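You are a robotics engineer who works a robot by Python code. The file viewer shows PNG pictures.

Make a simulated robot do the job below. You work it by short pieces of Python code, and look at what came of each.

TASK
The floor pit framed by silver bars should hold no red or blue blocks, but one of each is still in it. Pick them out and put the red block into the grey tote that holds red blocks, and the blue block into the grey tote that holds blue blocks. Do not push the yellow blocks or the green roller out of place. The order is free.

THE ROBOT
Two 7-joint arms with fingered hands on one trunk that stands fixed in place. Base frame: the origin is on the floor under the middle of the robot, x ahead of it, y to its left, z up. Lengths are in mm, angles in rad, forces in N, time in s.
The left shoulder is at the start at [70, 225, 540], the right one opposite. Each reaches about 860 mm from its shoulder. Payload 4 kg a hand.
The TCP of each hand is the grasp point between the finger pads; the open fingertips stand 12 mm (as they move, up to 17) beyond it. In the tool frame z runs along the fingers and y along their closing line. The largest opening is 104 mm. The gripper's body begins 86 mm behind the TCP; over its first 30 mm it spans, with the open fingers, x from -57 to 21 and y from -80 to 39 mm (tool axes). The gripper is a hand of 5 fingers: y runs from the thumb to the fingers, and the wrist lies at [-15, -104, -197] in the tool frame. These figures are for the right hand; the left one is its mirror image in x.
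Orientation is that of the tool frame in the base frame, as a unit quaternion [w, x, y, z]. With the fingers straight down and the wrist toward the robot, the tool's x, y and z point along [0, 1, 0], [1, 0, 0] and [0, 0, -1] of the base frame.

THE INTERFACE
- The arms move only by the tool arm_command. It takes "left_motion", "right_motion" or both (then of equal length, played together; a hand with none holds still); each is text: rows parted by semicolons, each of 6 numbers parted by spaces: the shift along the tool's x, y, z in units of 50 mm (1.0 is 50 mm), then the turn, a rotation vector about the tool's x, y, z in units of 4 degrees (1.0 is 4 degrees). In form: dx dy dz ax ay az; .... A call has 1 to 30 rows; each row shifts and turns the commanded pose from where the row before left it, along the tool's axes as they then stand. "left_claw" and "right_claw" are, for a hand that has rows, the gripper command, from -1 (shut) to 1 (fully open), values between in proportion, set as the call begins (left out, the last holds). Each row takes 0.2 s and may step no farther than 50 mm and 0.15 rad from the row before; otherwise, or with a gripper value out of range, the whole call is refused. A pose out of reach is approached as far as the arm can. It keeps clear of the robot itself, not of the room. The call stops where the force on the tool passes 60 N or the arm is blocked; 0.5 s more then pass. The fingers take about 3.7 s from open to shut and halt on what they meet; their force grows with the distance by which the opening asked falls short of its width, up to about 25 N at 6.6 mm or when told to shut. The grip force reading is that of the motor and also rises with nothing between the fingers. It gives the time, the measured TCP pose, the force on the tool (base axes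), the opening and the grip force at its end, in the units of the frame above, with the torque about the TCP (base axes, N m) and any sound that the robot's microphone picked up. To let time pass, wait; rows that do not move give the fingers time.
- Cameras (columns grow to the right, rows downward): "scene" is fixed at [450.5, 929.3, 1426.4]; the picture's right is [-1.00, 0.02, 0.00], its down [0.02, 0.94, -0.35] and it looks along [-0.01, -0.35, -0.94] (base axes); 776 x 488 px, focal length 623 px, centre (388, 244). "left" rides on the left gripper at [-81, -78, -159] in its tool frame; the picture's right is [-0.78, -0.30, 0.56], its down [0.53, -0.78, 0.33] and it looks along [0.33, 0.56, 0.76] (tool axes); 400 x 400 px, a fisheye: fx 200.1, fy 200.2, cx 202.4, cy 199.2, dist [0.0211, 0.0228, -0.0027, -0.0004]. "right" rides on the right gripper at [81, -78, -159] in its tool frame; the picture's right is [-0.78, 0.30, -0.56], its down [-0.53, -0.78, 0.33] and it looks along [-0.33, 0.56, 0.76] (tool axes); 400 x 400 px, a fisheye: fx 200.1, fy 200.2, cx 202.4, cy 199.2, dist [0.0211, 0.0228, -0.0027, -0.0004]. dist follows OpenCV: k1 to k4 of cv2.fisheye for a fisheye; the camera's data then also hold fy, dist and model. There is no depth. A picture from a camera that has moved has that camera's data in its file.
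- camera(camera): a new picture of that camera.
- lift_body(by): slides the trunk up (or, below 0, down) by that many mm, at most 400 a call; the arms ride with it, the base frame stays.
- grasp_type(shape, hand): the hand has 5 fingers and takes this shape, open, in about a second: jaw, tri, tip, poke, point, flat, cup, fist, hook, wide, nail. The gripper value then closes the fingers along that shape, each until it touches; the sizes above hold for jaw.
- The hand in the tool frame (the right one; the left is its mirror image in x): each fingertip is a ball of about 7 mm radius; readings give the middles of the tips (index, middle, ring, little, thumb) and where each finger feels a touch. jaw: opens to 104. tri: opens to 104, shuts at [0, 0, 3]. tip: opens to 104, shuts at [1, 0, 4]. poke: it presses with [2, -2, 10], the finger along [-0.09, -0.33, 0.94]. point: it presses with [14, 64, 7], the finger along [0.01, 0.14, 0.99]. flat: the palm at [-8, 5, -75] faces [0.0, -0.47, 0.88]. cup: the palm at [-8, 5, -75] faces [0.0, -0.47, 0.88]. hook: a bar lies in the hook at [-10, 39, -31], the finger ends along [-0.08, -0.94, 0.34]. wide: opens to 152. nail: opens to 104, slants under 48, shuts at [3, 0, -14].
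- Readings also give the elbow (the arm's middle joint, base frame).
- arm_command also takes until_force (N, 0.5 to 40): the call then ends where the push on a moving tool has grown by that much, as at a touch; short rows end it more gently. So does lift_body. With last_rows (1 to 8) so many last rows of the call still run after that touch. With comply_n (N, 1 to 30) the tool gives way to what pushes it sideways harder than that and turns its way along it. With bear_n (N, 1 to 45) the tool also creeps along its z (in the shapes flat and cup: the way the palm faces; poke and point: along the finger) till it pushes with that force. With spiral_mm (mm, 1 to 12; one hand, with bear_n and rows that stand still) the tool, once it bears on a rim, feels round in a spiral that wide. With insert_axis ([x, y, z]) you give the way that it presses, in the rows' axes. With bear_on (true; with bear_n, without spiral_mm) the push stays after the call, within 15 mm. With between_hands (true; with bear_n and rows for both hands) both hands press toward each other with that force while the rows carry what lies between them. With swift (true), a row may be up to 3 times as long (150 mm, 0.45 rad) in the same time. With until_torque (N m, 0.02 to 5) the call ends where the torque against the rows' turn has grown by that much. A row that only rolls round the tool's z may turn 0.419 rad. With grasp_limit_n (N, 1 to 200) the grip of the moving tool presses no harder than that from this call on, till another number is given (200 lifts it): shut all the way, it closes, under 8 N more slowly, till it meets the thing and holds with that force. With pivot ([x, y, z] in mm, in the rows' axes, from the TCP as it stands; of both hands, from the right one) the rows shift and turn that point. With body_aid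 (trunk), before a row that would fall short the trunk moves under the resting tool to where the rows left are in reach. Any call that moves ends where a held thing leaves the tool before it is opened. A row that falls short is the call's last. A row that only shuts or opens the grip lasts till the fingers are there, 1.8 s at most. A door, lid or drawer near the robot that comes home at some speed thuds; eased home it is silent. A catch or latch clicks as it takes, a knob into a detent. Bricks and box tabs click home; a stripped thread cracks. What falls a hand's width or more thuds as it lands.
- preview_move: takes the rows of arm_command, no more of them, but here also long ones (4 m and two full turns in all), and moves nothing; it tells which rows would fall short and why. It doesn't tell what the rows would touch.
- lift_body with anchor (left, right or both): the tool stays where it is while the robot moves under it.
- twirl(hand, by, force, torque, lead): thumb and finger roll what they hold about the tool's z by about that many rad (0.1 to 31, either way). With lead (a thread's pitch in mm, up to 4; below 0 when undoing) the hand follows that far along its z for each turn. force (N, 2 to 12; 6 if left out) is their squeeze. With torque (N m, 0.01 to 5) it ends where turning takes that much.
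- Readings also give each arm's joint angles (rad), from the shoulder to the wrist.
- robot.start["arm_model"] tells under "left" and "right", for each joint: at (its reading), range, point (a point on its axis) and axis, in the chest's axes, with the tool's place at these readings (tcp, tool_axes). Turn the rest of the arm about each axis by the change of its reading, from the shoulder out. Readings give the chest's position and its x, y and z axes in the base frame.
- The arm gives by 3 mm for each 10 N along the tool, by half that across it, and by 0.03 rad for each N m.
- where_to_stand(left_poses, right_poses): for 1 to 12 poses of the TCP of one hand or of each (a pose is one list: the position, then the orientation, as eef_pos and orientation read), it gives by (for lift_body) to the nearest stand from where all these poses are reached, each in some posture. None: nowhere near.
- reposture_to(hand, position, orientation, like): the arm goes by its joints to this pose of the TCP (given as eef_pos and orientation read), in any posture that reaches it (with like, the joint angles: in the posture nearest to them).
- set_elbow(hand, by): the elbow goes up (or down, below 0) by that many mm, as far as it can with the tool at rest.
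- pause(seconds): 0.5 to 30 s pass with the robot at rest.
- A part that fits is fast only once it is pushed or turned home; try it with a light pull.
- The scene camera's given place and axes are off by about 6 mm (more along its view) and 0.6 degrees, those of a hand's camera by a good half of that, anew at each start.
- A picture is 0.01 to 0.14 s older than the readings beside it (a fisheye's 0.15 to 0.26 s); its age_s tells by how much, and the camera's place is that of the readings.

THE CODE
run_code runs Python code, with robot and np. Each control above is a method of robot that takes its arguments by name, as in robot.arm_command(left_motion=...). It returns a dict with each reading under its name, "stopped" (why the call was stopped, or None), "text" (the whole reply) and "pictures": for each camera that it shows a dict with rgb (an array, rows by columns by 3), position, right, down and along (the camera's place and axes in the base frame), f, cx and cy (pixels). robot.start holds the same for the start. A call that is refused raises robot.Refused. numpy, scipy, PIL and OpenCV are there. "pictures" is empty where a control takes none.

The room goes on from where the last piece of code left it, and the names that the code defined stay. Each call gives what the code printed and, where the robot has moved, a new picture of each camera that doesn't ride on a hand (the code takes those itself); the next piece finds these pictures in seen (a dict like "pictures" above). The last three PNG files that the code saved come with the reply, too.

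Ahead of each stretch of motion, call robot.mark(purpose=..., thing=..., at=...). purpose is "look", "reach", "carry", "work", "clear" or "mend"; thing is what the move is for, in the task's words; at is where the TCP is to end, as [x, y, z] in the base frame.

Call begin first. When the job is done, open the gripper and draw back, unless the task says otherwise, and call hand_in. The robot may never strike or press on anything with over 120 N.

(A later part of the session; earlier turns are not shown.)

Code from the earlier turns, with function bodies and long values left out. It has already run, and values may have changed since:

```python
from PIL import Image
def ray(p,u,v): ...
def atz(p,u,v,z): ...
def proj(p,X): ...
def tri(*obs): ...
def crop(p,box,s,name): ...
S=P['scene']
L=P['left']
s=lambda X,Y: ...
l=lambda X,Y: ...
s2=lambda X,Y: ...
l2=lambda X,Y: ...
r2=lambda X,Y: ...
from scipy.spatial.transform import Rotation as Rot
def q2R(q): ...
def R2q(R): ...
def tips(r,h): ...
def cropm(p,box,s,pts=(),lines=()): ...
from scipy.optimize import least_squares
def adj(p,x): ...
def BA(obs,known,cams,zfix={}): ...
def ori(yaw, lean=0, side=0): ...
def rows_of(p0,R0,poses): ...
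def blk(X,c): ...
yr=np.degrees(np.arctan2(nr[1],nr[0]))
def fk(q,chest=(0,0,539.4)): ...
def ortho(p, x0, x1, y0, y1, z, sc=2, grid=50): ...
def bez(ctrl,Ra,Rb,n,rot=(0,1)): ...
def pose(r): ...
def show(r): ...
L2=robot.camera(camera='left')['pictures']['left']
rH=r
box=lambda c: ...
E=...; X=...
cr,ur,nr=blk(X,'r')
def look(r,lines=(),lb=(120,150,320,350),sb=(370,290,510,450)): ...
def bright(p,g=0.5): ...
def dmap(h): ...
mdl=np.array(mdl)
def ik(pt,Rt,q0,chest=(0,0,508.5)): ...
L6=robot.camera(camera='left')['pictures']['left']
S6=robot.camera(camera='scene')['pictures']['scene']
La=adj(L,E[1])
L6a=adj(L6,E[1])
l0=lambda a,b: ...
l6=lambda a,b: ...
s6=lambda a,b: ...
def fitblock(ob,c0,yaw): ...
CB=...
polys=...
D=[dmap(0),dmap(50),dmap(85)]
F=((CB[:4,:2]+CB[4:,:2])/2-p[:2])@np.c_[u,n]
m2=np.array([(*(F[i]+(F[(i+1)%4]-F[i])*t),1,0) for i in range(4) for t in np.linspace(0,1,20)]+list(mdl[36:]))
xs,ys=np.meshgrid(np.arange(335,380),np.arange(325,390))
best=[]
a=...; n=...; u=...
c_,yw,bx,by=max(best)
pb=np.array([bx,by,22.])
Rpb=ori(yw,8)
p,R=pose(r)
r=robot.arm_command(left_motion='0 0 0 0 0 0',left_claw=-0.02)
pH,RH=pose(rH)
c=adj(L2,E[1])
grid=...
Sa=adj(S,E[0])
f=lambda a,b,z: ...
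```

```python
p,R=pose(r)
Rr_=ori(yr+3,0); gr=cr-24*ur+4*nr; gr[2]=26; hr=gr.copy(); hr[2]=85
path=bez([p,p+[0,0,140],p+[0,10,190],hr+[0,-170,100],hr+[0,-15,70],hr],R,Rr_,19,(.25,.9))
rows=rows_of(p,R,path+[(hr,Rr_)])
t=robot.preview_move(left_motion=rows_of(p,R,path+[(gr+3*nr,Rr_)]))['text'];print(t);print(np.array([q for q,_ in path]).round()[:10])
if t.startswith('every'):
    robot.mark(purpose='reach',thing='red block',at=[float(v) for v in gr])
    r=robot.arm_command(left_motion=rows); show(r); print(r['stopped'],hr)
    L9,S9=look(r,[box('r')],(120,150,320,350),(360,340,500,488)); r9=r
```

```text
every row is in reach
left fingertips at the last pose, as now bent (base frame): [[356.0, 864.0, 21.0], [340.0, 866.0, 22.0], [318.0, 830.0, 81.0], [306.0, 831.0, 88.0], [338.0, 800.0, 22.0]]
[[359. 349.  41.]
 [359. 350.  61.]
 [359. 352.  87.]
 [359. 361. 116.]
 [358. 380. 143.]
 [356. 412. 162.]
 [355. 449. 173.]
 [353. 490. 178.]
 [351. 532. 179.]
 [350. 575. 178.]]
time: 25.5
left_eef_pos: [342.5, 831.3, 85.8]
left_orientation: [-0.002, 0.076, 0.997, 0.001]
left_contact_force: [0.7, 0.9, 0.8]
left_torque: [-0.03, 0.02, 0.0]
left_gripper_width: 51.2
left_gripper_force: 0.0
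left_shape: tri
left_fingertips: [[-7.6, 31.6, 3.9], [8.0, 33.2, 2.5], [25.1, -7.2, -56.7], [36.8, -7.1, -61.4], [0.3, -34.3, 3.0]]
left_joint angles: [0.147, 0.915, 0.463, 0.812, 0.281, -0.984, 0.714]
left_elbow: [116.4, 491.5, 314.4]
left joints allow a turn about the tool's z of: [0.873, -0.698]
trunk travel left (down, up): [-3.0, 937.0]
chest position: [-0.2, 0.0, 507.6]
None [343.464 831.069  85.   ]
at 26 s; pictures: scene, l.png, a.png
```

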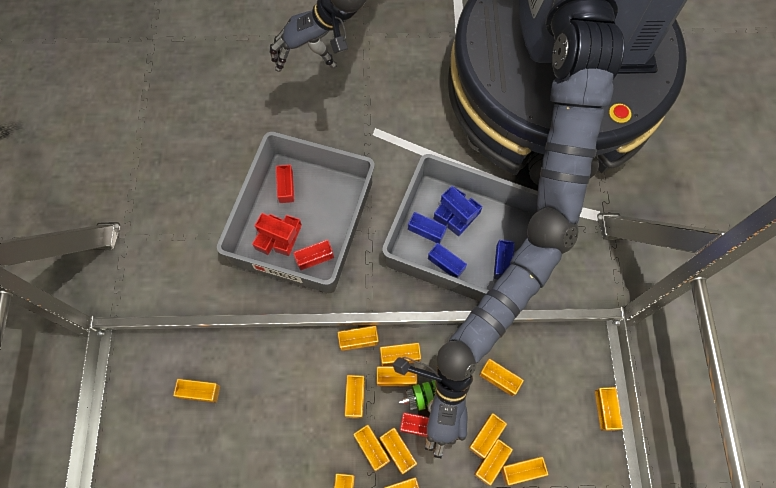

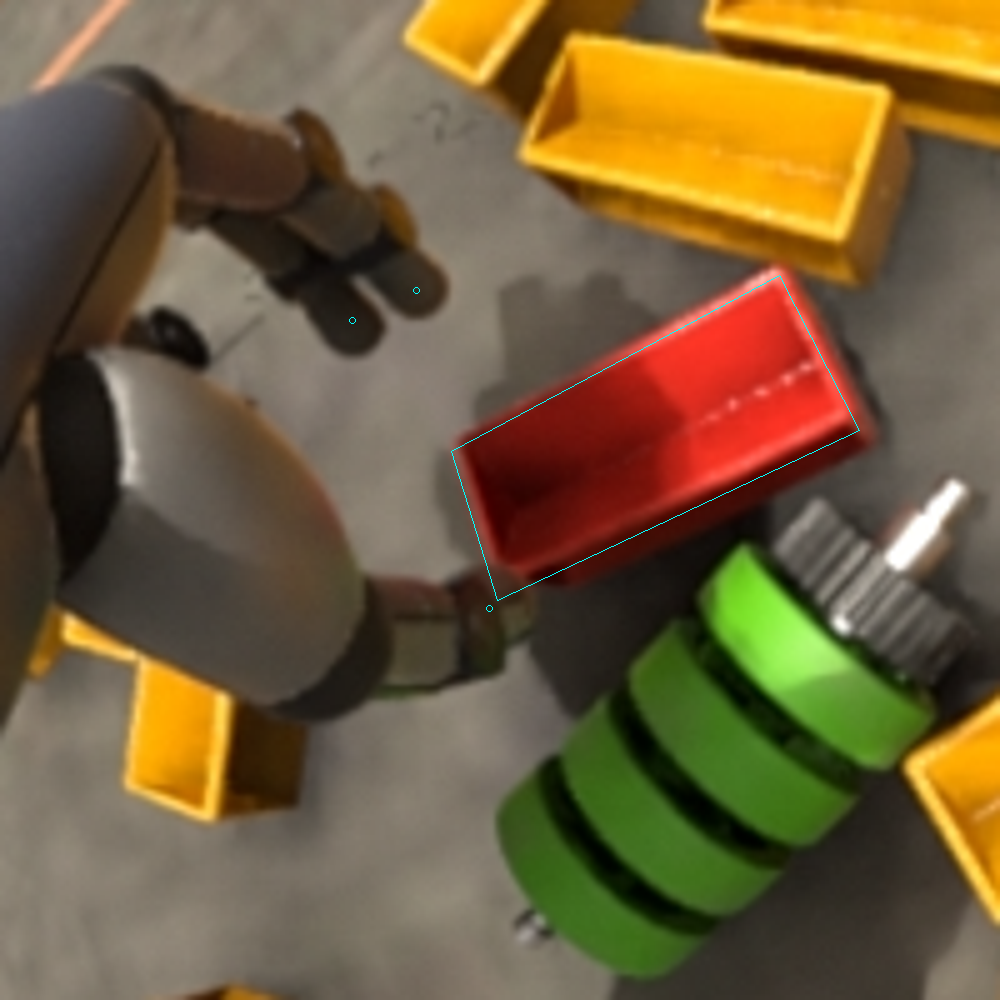

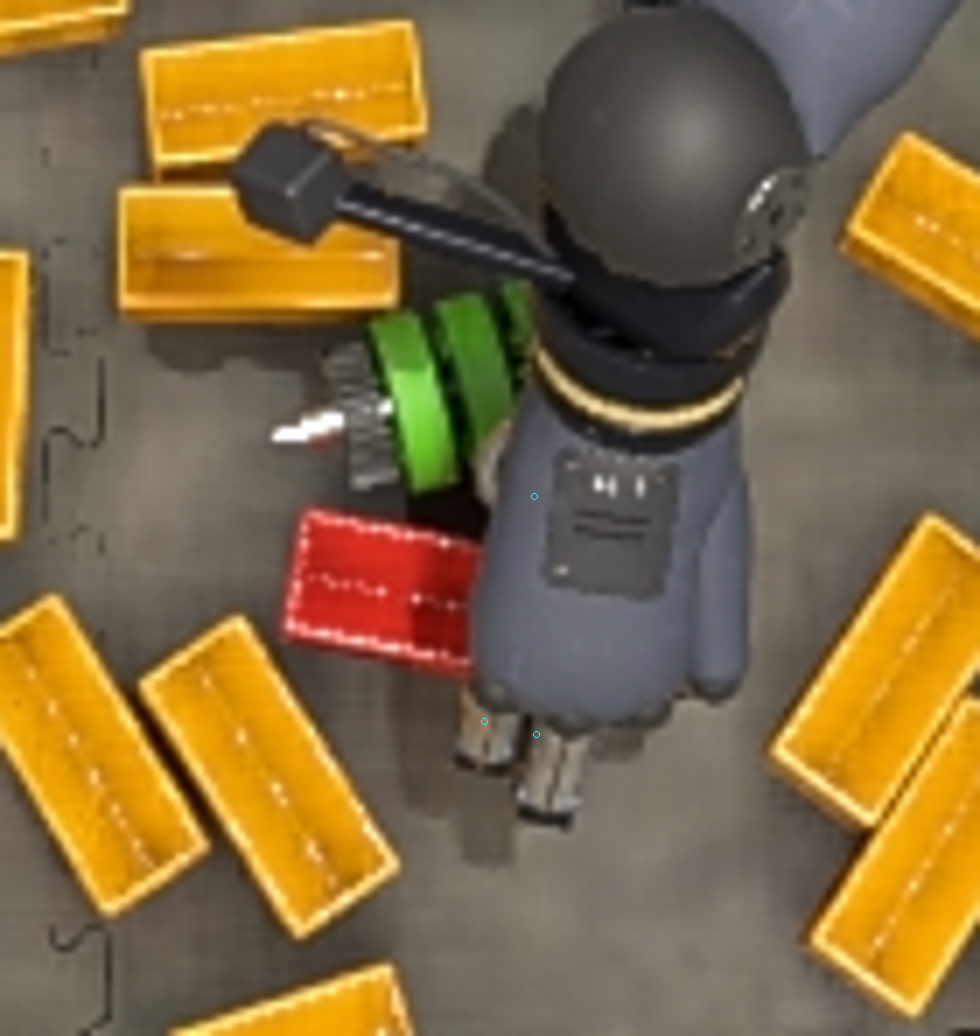

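```python
c=adj(L9,E[1]); m={k:atz(c,120+q[0]/5,150+q[1]/5,38.2) for k,q in {'D':(780,263),'A':(862,425),'C':(451,440)}.items()}
d=np.mean([m[k]-X['r'+k] for k in m],0); print(d,[m[k]-X['r'+k] for k in m])
cr2=cr+0.8*d
g1=cr2-24*ur+4.8*nr; g1[2]=35
p,R=pose(r)
robot.mark(purpose='reach',thing='red block',at=[float(g1[0]),float(g1[1]),26.])
path=[((p+g1)/2*[1,1,0]+[0,0,75],Rr_),(g1+[0,0,28],Rr_),(g1+[0,0,16],Rr_),(g1+[0,0,5],Rr_),(g1+1.0*nr,Rr_)]
r=robot.arm_command(left_motion=rows_of(p,R,path),until_force=3); show(r); print(r['stopped'],g1)
L10,S10=look(r,[box('r')],(120,150,320,350),(360,340,500,488))
```

```text
[ 1.393  1.757 -0.08 ] [array([1.854, 1.932, 0.321]), array([ 1.048,  0.764, -0.635]), array([1.275, 2.575, 0.073])]
time: 28.1
left_eef_pos: [344.2, 834.1, 31.8]
left_orientation: [0.001, 0.075, 0.997, 0.0]
left_contact_force: [0.0, -1.1, -0.1]
left_torque: [0.0, 0.0, -0.01]
left_gripper_width: 51.2
left_gripper_force: 0.0
left_shape: tri
left_fingertips: [[-7.6, 31.6, 3.9], [8.0, 33.2, 2.5], [25.1, -7.2, -56.7], [36.8, -7.1, -61.4], [0.3, -34.3, 3.0]]
left_joint angles: [0.302, 0.885, 0.38, 0.539, 0.232, -0.782, 0.686]
left_elbow: [148.3, 486.1, 319.2]
left joints allow a turn about the tool's z of: [0.524, -0.349]
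trunk travel left (down, up): [-3.0, 937.0]
chest position: [-0.2, 0.0, 507.6]
None [344.74  833.257  35.   ]
at 28 s; pictures: scene, l.png, a.png
```

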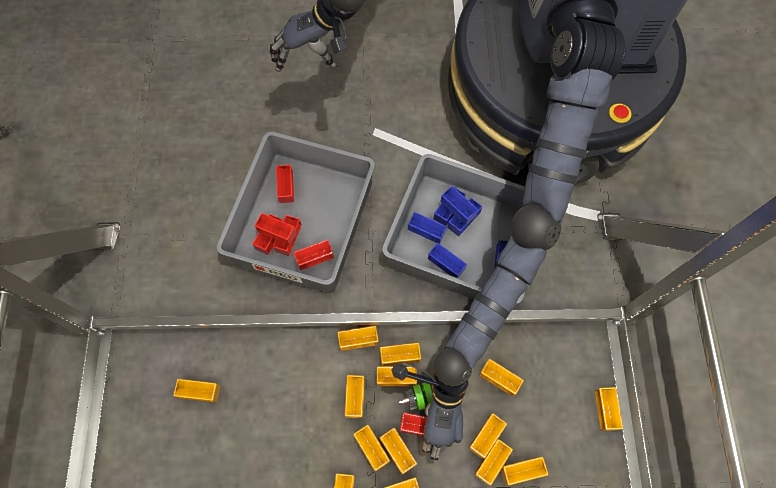

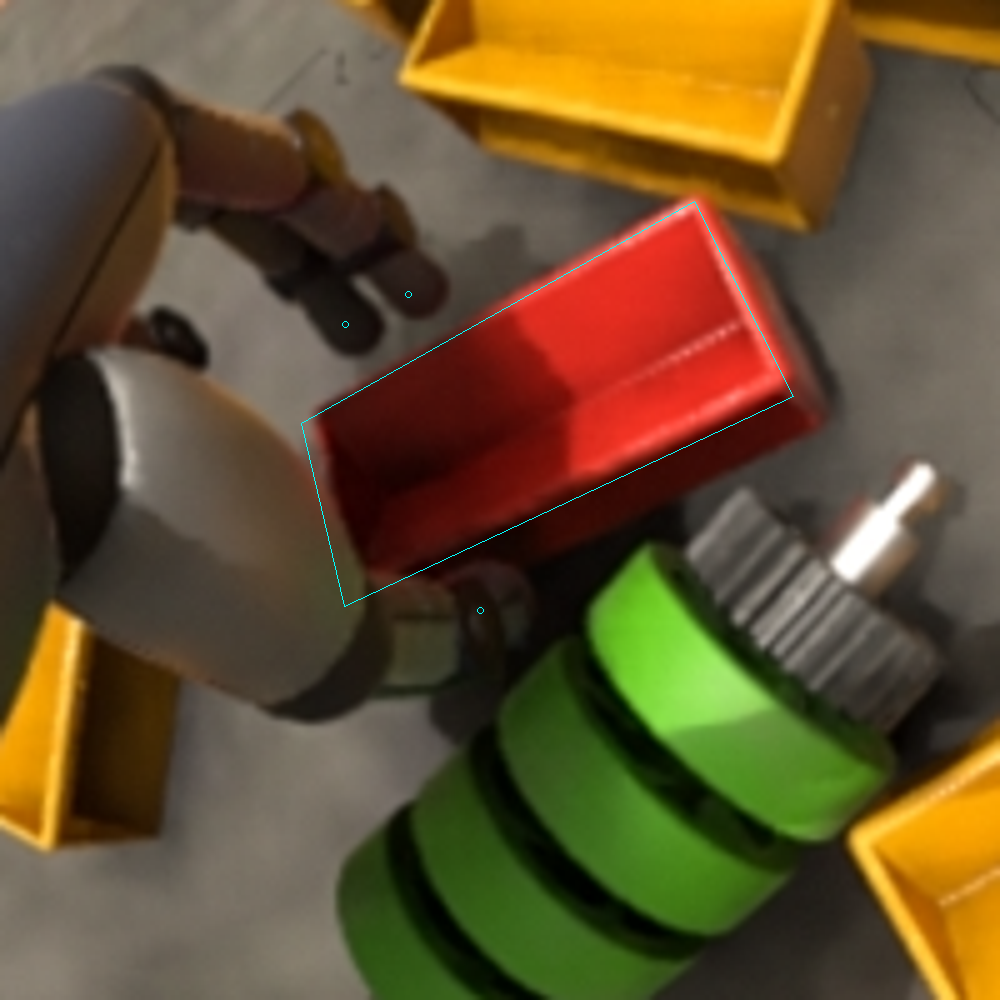

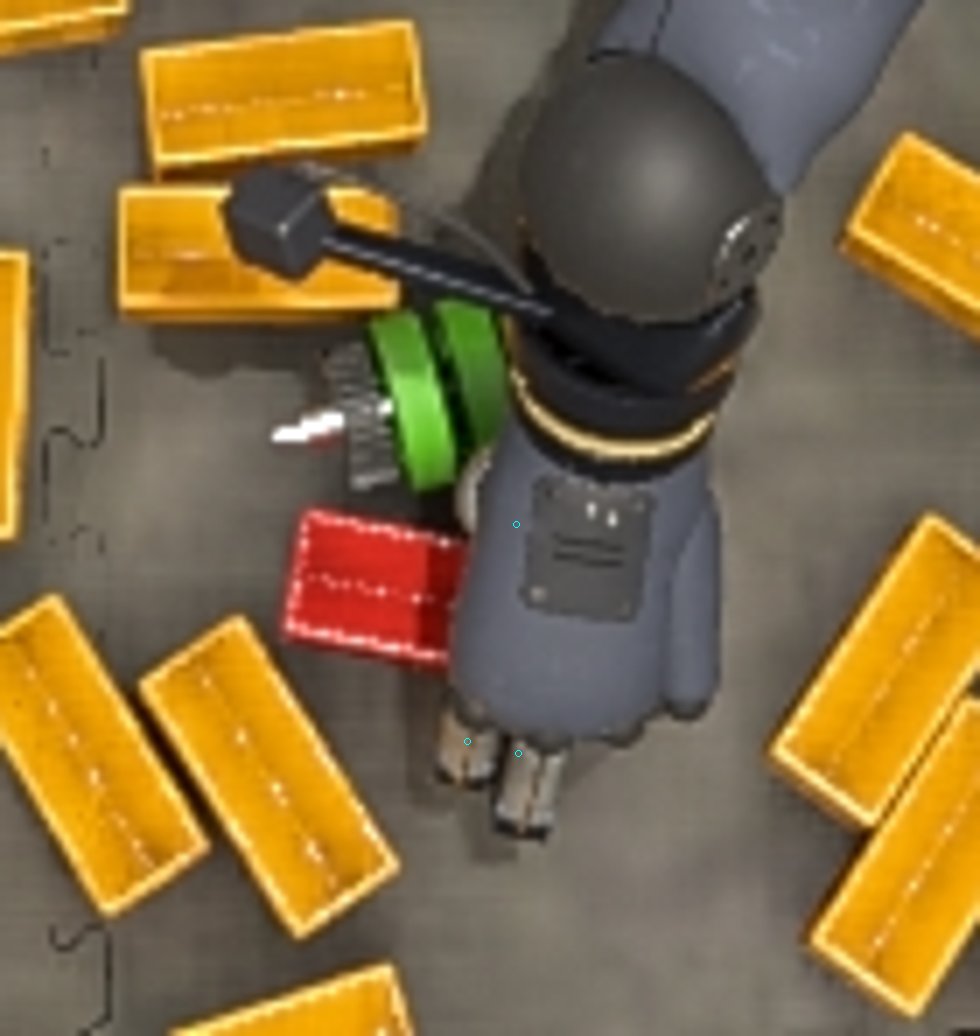

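```python
p,R=pose(r)
path=[(p+[0,0,-dz]-dn*nr,R) for dz,dn in [(2.5,0),(5.5,.8),(8,2),(8,3.2),(8,3.2),(8,3.2),(8,3.2),(8,3.2)]]
r=robot.arm_command(left_motion=rows_of(p,R,path),left_claw=-1,grasp_limit_n=12); show(r); print(r['stopped'])
L11,S11=look(r,[box('r')],(120,150,320,350),(360,340,500,488))
p,R=pose(r)
pr=np.array([572,330,24.]);Rpr=ori(45,0)
path=bez([p,p+[0,0,120],p+[0,-10,200],pr+[-60,110,190],pr+[0,0,130],pr+[0,0,70]],R,Rpr,22,(.2,.85))
print(np.array([q for q,_ in path]).round().tolist())
print(robot.preview_move(left_motion=rows_of(p,R,path+[(pr,Rpr)]))['text'])
print(r['right_eef_pos'],pr+Rpr@[-81,-78,-159],pr+Rpr@[-24,0,0])
```

```text
time: 30.1
left_eef_pos: [345.5, 829.5, 24.4]
left_orientation: [0.001, 0.075, 0.997, 0.0]
left_contact_force: [0.6, -1.4, 0.3]
left_mean force: [0.28, -0.12, 0.05]
left_torque: [0.0, 0.0, 0.01]
left_gripper_width: 17.1
left_gripper_force: 12.6
left_shape: tri
left_fingertips: [[-8.8, 14.9, 3.1], [9.0, 11.7, 3.1], [24.8, -7.1, -60.5], [36.3, -8.0, -67.5], [0.5, -13.7, 1.7]]
left_touch: [[-9.7, 20.2, -11.4], [10.7, 9.3, 5.3], -, -, [0.0, -14.6, -9.6]]
left_joint angles: [0.298, 0.874, 0.377, 0.534, 0.225, -0.768, 0.698]
left_elbow: [147.8, 481.5, 316.5]
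left joints allow a turn about the tool's z of: [0.349, -0.349]
trunk travel left (down, up): [-3.0, 937.0]
chest position: [-0.2, 0.1, 507.6]
None
[[346.0, 829.0, 38.0], [346.0, 829.0, 56.0], [347.0, 826.0, 79.0], [350.0, 818.0, 104.0], [357.0, 801.0, 128.0], [367.0, 777.0, 148.0], [380.0, 748.0, 163.0], [394.0, 715.0, 174.0], [409.0, 680.0, 181.0], [426.0, 643.0, 186.0], [442.0, 606.0, 187.0], [459.0, 569.0, 187.0], [475.0, 533.0, 185.0], [492.0, 498.0, 181.0], [507.0, 464.0, 175.0], [522.0, 432.0, 168.0], [536.0, 404.0, 159.0], [548.0, 378.0, 149.0], [558.0, 357.0, 136.0], [566.0, 341.0, 122.0], [571.0, 332.0, 107.0], [572.0, 330.0, 94.0]]
every row is in reach
left fingertips at the last pose, as now bent (base frame): [[588.0, 335.0, 23.0], [573.0, 345.0, 23.0], [548.0, 343.0, 87.0], [540.0, 351.0, 93.0], [562.0, 321.0, 24.0]]
[605.9, 84.4, 302.3] [574.121 217.57  183.   ] [588.971 313.029  24.   ]
at 30 s; pictures: scene, l.png, a.png
```

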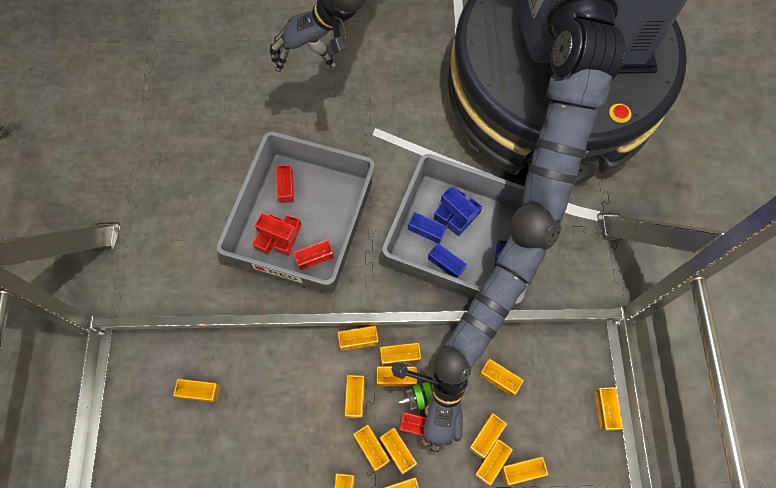

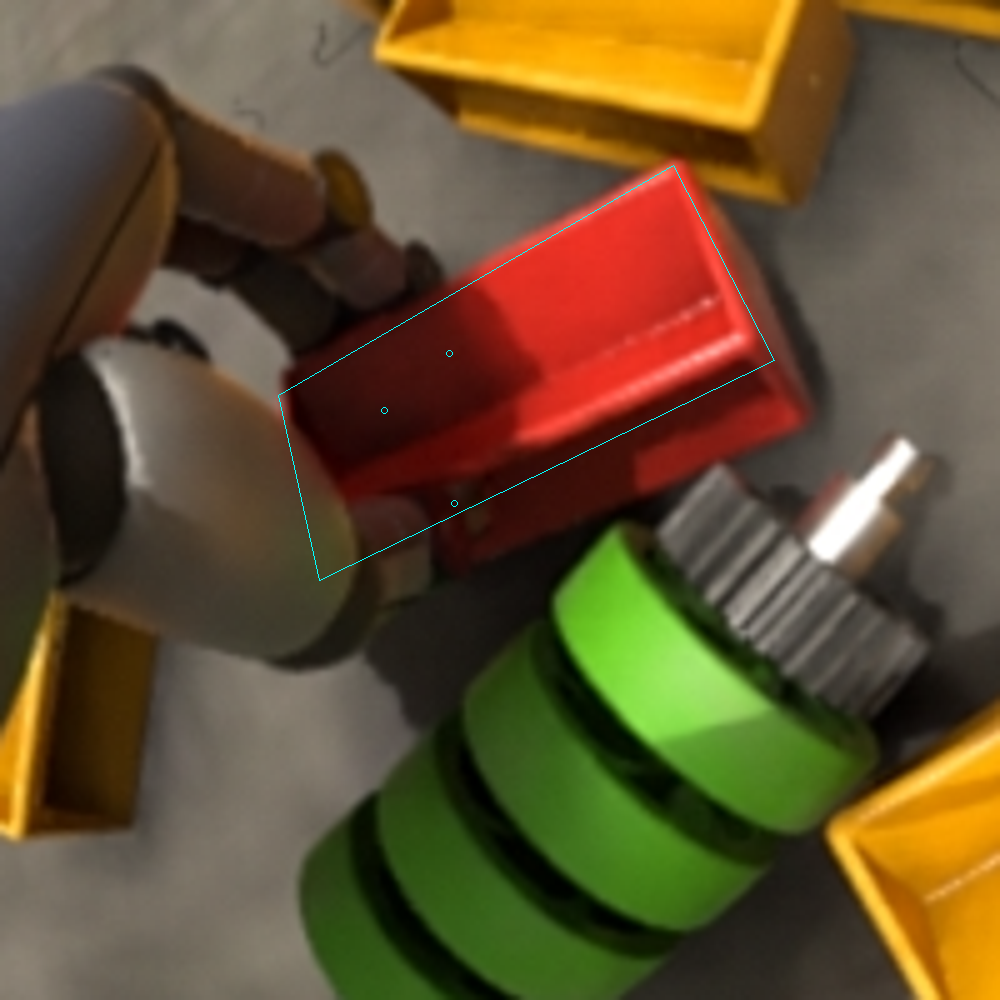

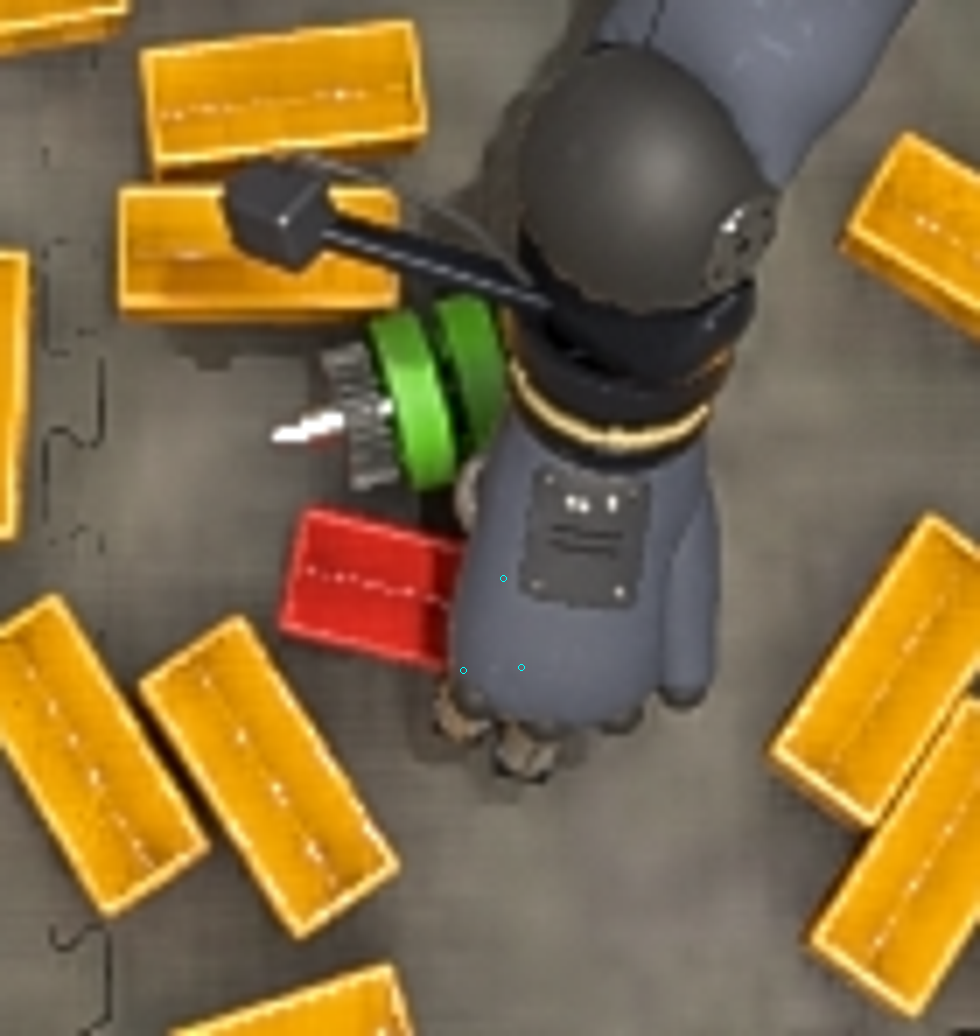

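```python
p,R=pose(r)
pr=np.array([578,305,26.]);Rpr=ori(45,7)
path=[(p+2*nr+[0,0,7],R),(p+4*nr+[0,0,18],R)]
p1=path[-1][0]
path+=bez([p1,p1+[0,8,110],p1+[0,0,175],pr+[-50,110,185],pr+[0,0,170],pr+[0,0,130],pr+[0,0,35]],R,Rpr,22,(.2,.85))
print(np.array([q for q,_ in path]).round().tolist())
t=robot.preview_move(left_motion=rows_of(p,R,path+[(pr,Rpr)]))['text'];print(t)
if t.startswith('every'):
    robot.mark(purpose='carry',thing='red block',at=[float(v) for v in pr])
    r=robot.arm_command(left_motion=rows_of(p,R,path)); show(r); print(r['stopped'])
    L12,S12=look(r,(),(70,70,400,400),(200,110,400,310))
```

```text
[[346.0, 831.0, 31.0], [346.0, 833.0, 42.0], [346.0, 834.0, 57.0], [347.0, 834.0, 77.0], [349.0, 829.0, 101.0], [356.0, 815.0, 126.0], [366.0, 792.0, 146.0], [379.0, 761.0, 161.0], [394.0, 727.0, 172.0], [410.0, 690.0, 181.0], [427.0, 651.0, 187.0], [444.0, 611.0, 191.0], [462.0, 570.0, 193.0], [479.0, 530.0, 193.0], [497.0, 489.0, 192.0], [514.0, 450.0, 189.0], [530.0, 413.0, 184.0], [546.0, 378.0, 177.0], [559.0, 347.0, 164.0], [570.0, 322.0, 146.0], [576.0, 309.0, 120.0], [578.0, 306.0, 96.0], [578.0, 305.0, 76.0], [578.0, 305.0, 61.0]]
every row is in reach
left fingertips at the last pose, as now bent (base frame): [[594.0, 310.0, 27.0], [579.0, 321.0, 27.0], [549.0, 313.0, 88.0], [540.0, 320.0, 94.0], [568.0, 297.0, 25.0]]
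time: 35.4
left_eef_pos: [576.5, 304.4, 62.5]
left_orientation: [0.025, 0.381, 0.923, 0.055]
left_contact_force: [0.5, 0.7, -0.3]
left_torque: [-0.01, 0.06, 0.01]
left_gripper_width: 16.4
left_gripper_force: 11.9
left_shape: tri
left_fingertips: [[-7.8, 13.9, 2.3], [9.0, 11.7, 3.1], [25.9, -4.5, -65.1], [36.6, -4.6, -70.8], [0.4, -14.0, 1.6]]
left_touch: [[-8.1, 20.1, -15.5], [7.4, 8.8, 5.1], -, -, [0.0, -16.7, -17.3]]
left_joint angles: [0.325, 0.367, -0.421, 1.567, -0.244, -1.415, 1.187]
left_elbow: [186.3, 335.8, 219.3]
left joints allow a turn about the tool's z of: [3.316, -2.269]
trunk travel left (down, up): [-3.0, 937.0]
chest position: [-0.4, 0.1, 507.8]
None
at 35 s; pictures: scene, l.png, a.png
```

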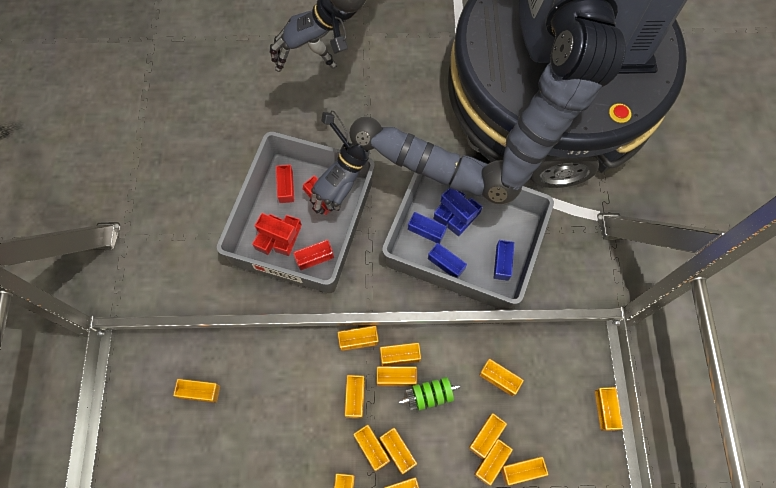

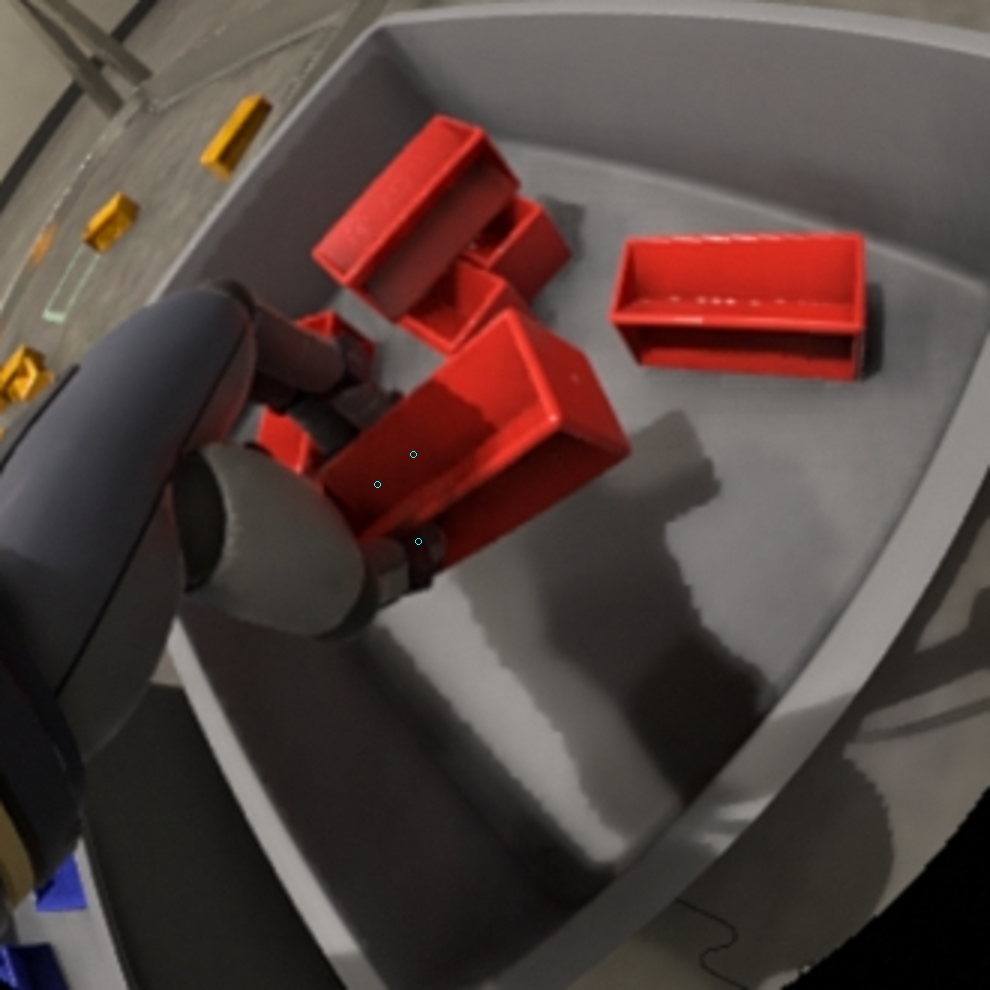

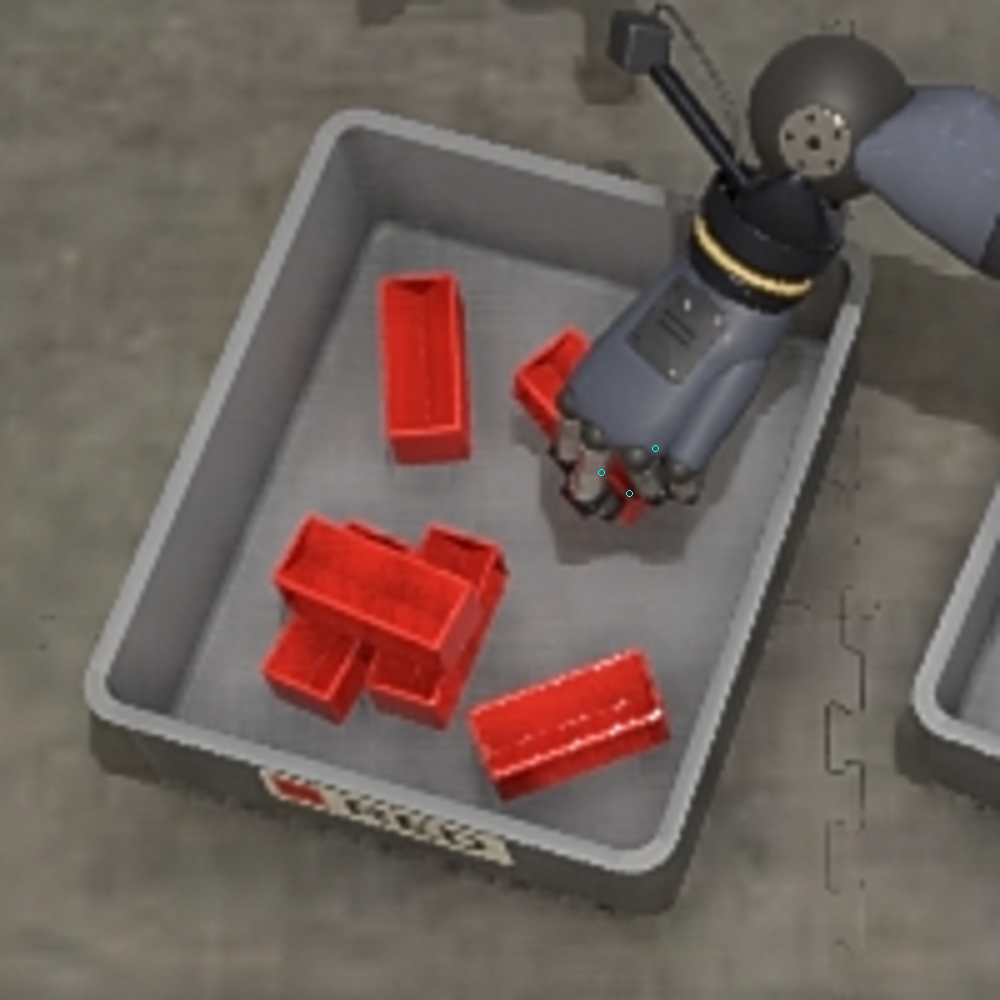

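```python
p,R=pose(r)
path=[(p+[0,0,-dz],R) for dz in (12,23,31,36,40)]
r=robot.arm_command(left_motion=rows_of(p,R,path),until_force=3); show(r)
L13,S13=look(r,(),(70,70,400,400),(200,110,400,310))
```

```text
time: 37.6
left_eef_pos: [576.5, 304.9, 27.4]
left_orientation: [0.025, 0.381, 0.923, 0.055]
left_contact_force: [0.2, -0.4, 0.5]
left_torque: [0.03, 0.03, 0.0]
left_gripper_width: 17.6
left_gripper_force: 11.9
left_shape: tri
left_fingertips: [[-8.1, 12.0, 2.8], [9.0, 11.7, 3.1], [25.9, -4.5, -65.1], [36.6, -4.6, -70.8], [1.7, -13.9, 1.8]]
left_touch: [[-8.7, 19.8, -15.1], [8.0, 9.0, 3.9], -, -, [0.4, -18.2, -16.5]]
left_joint angles: [0.314, 0.358, -0.449, 1.47, -0.265, -1.325, 1.244]
left_elbow: [182.4, 332.9, 216.5]
left joints allow a turn about the tool's z of: [2.967, -1.92]
trunk travel left (down, up): [-2.0, 938.0]
chest position: [-0.5, 0.0, 507.6]
stopped in row 5 (left hand): the force on the tool changed by as much as was asked; the commanded pose now lies on the row's line, as far along as the tool got
at 38 s; pictures: scene, l.png, a.png
```

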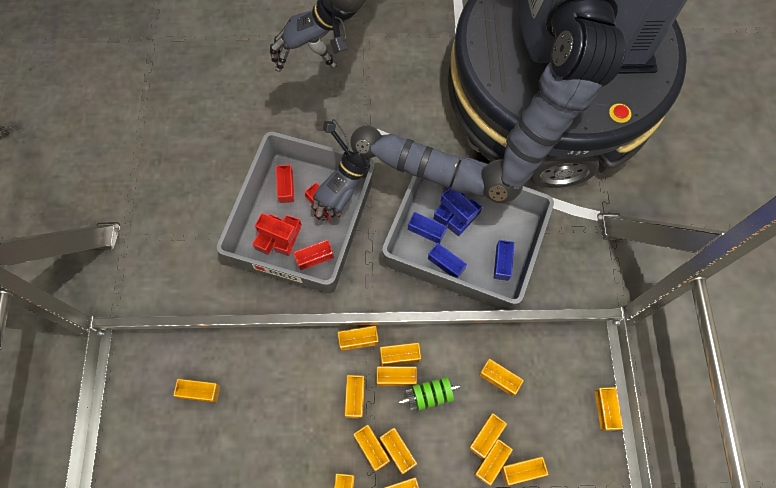

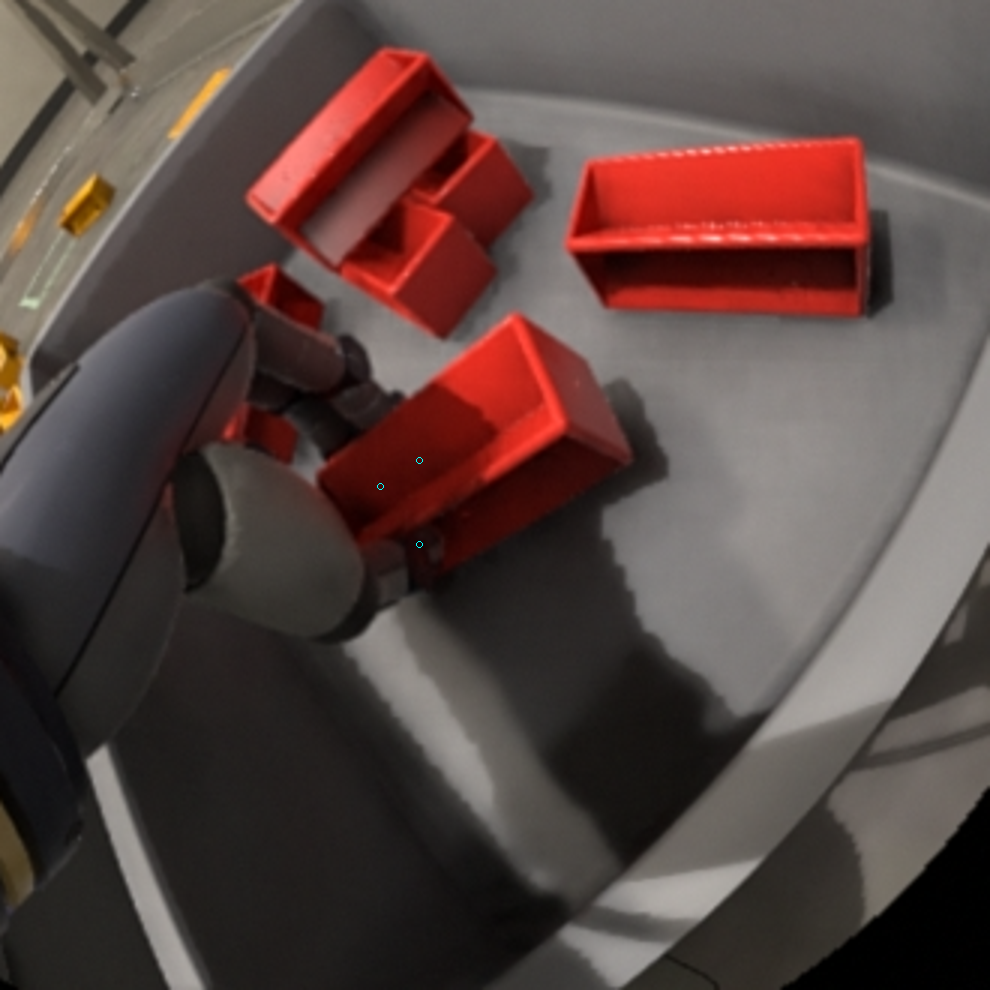

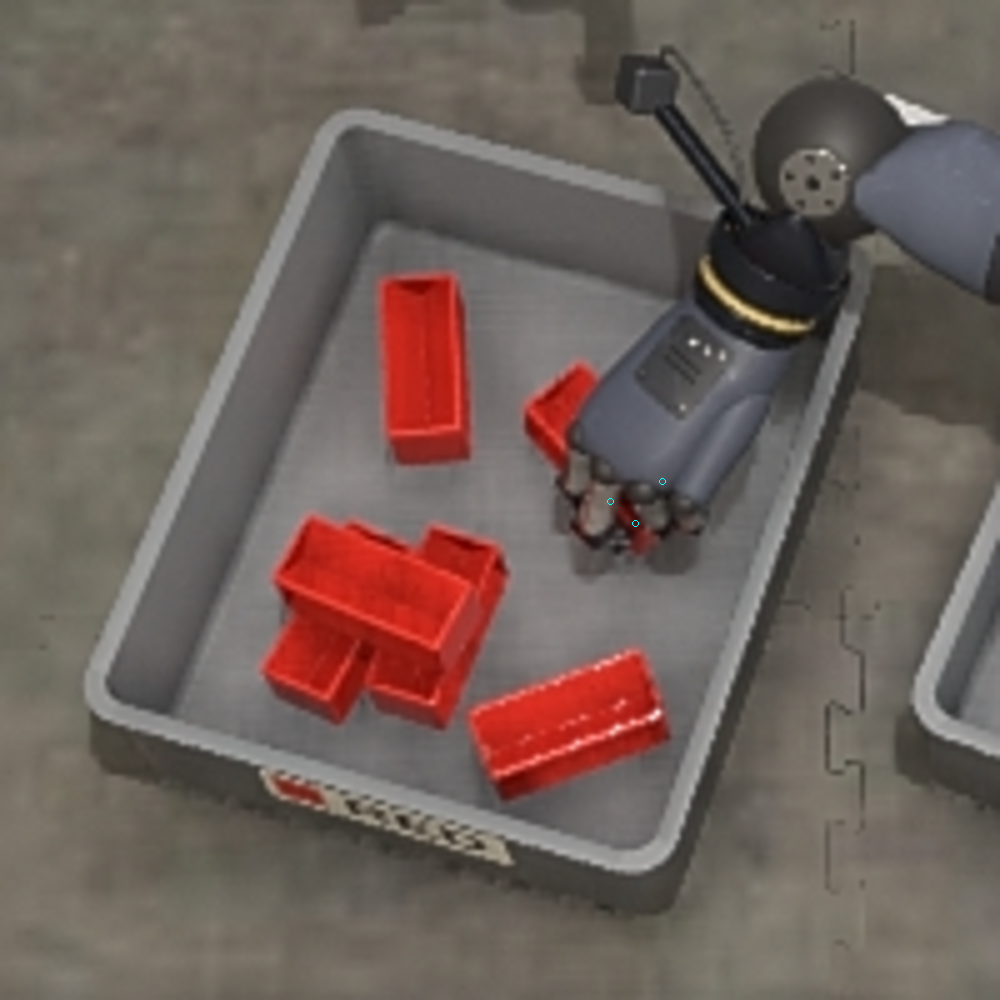

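```python
pe=np.array([490,410,260.])
robot.mark(purpose='clear',thing='red block',at=[float(v) for v in pe])
r=robot.arm_command(left_motion='0 0 0 0 0 0',left_claw=0.04); print(r['left_gripper_width'],r.get('left_touch'))
p,R=pose(r)
if r['left_gripper_width']>48:
    r=robot.arm_command(left_motion=rows_of(p,R,bez([p,p+[0,0,130],p+[0,0,190],pe],R,R,11)),left_claw=1); show(r); print(r['stopped'])
Sf=robot.camera(camera='scene')['pictures']['scene'];Lf=robot.camera(camera='left')['pictures']['left']
im=np.vstack([S['rgb'][310:,150:650],Sf['rgb'][310:,150:650],np.clip(3*np.abs(S['rgb'].astype(int)-Sf['rgb'])[310:,150:650],0,255).astype(np.uint8)])
Image.fromarray(im).resize((1000,im.shape[0]*2),Image.LANCZOS).save('a.png')
Image.fromarray(Lf['rgb']).resize((1000,1000),Image.LANCZOS).save('l.png')
```

```text
53.3 None
time: 42.0
left_eef_pos: [491.2, 410.9, 259.1]
left_orientation: [0.026, 0.381, 0.923, 0.055]
left_contact_force: [0.7, -0.6, 0.2]
left_torque: [-0.02, -0.04, -0.02]
left_gripper_width: 95.6
left_gripper_force: 0.0
left_shape: tri
left_fingertips: [[-9.6, 58.8, 3.2], [8.2, 58.2, 4.3], [25.4, -6.8, -56.4], [36.2, -8.8, -62.1], [-0.8, -60.3, 1.6]]
left_joint angles: [0.267, 0.665, -0.024, 2.14, 0.122, -1.843, 0.89]
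left_elbow: [157.5, 428.1, 260.3]
left joints allow a turn about the tool's z of: [4.363, -0.175]
trunk travel left (down, up): [-2.0, 938.0]
chest position: [-0.0, 0.7, 506.2]
None
at 42 s; pictures: scene, a.png, l.png
```

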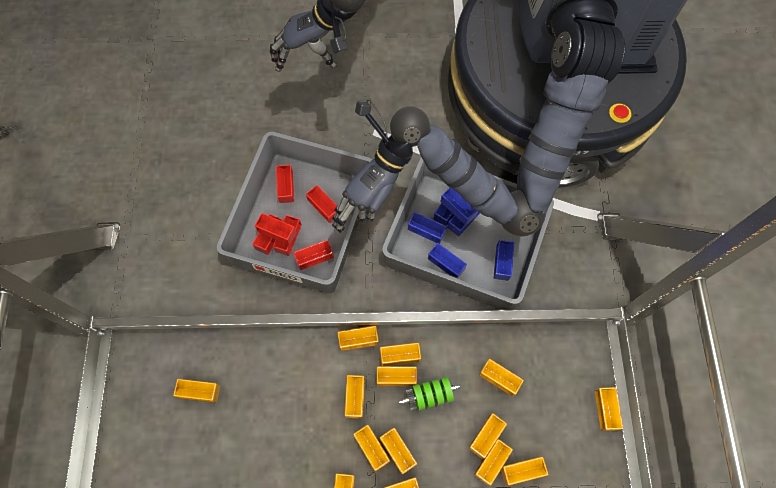

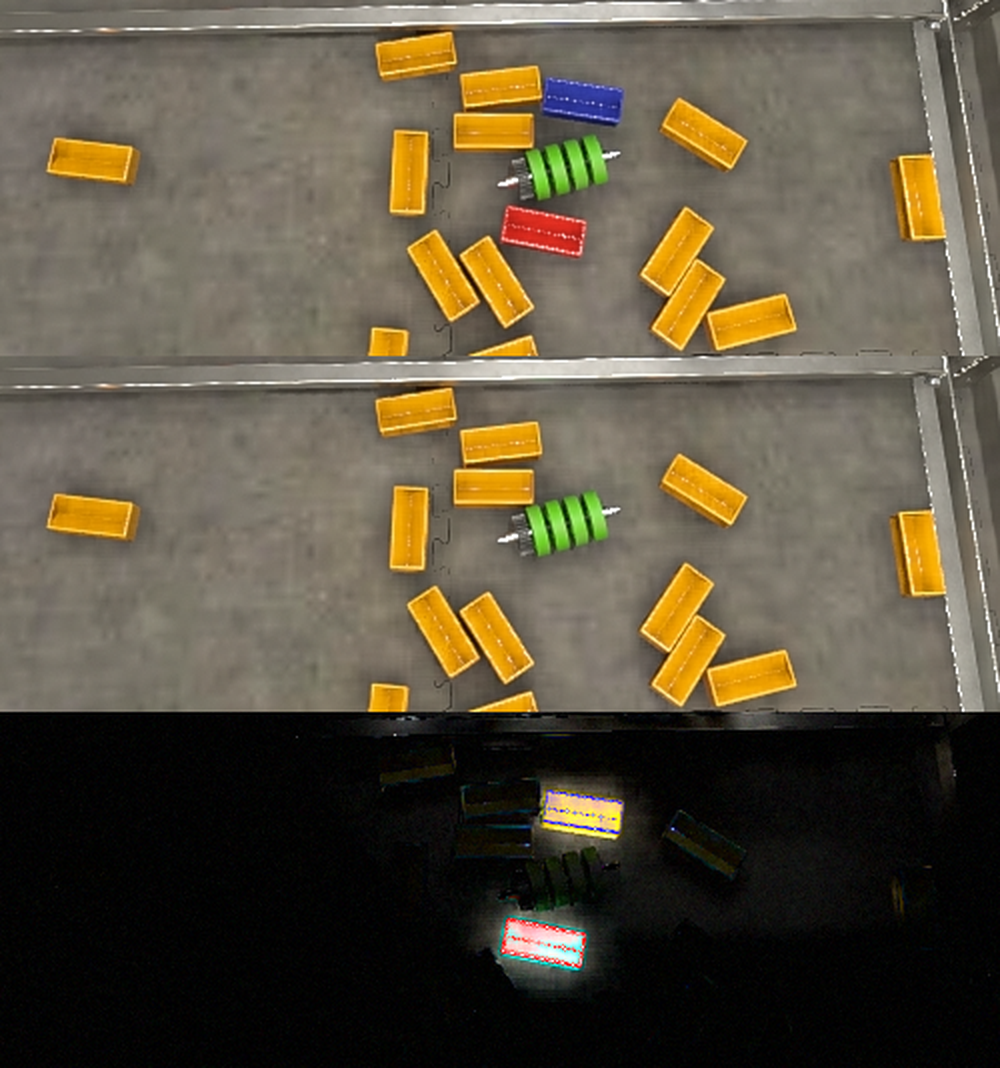

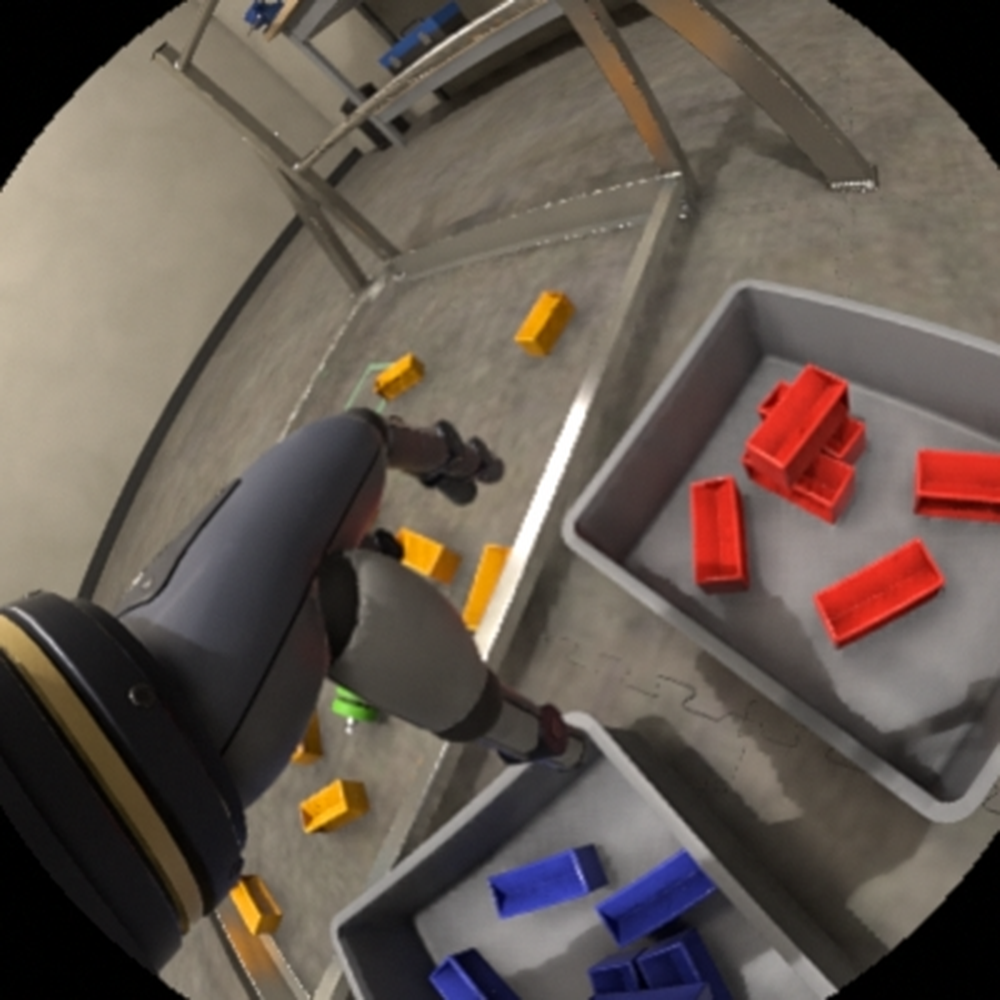

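Request:
hand_in()

```text
Handed in.
```

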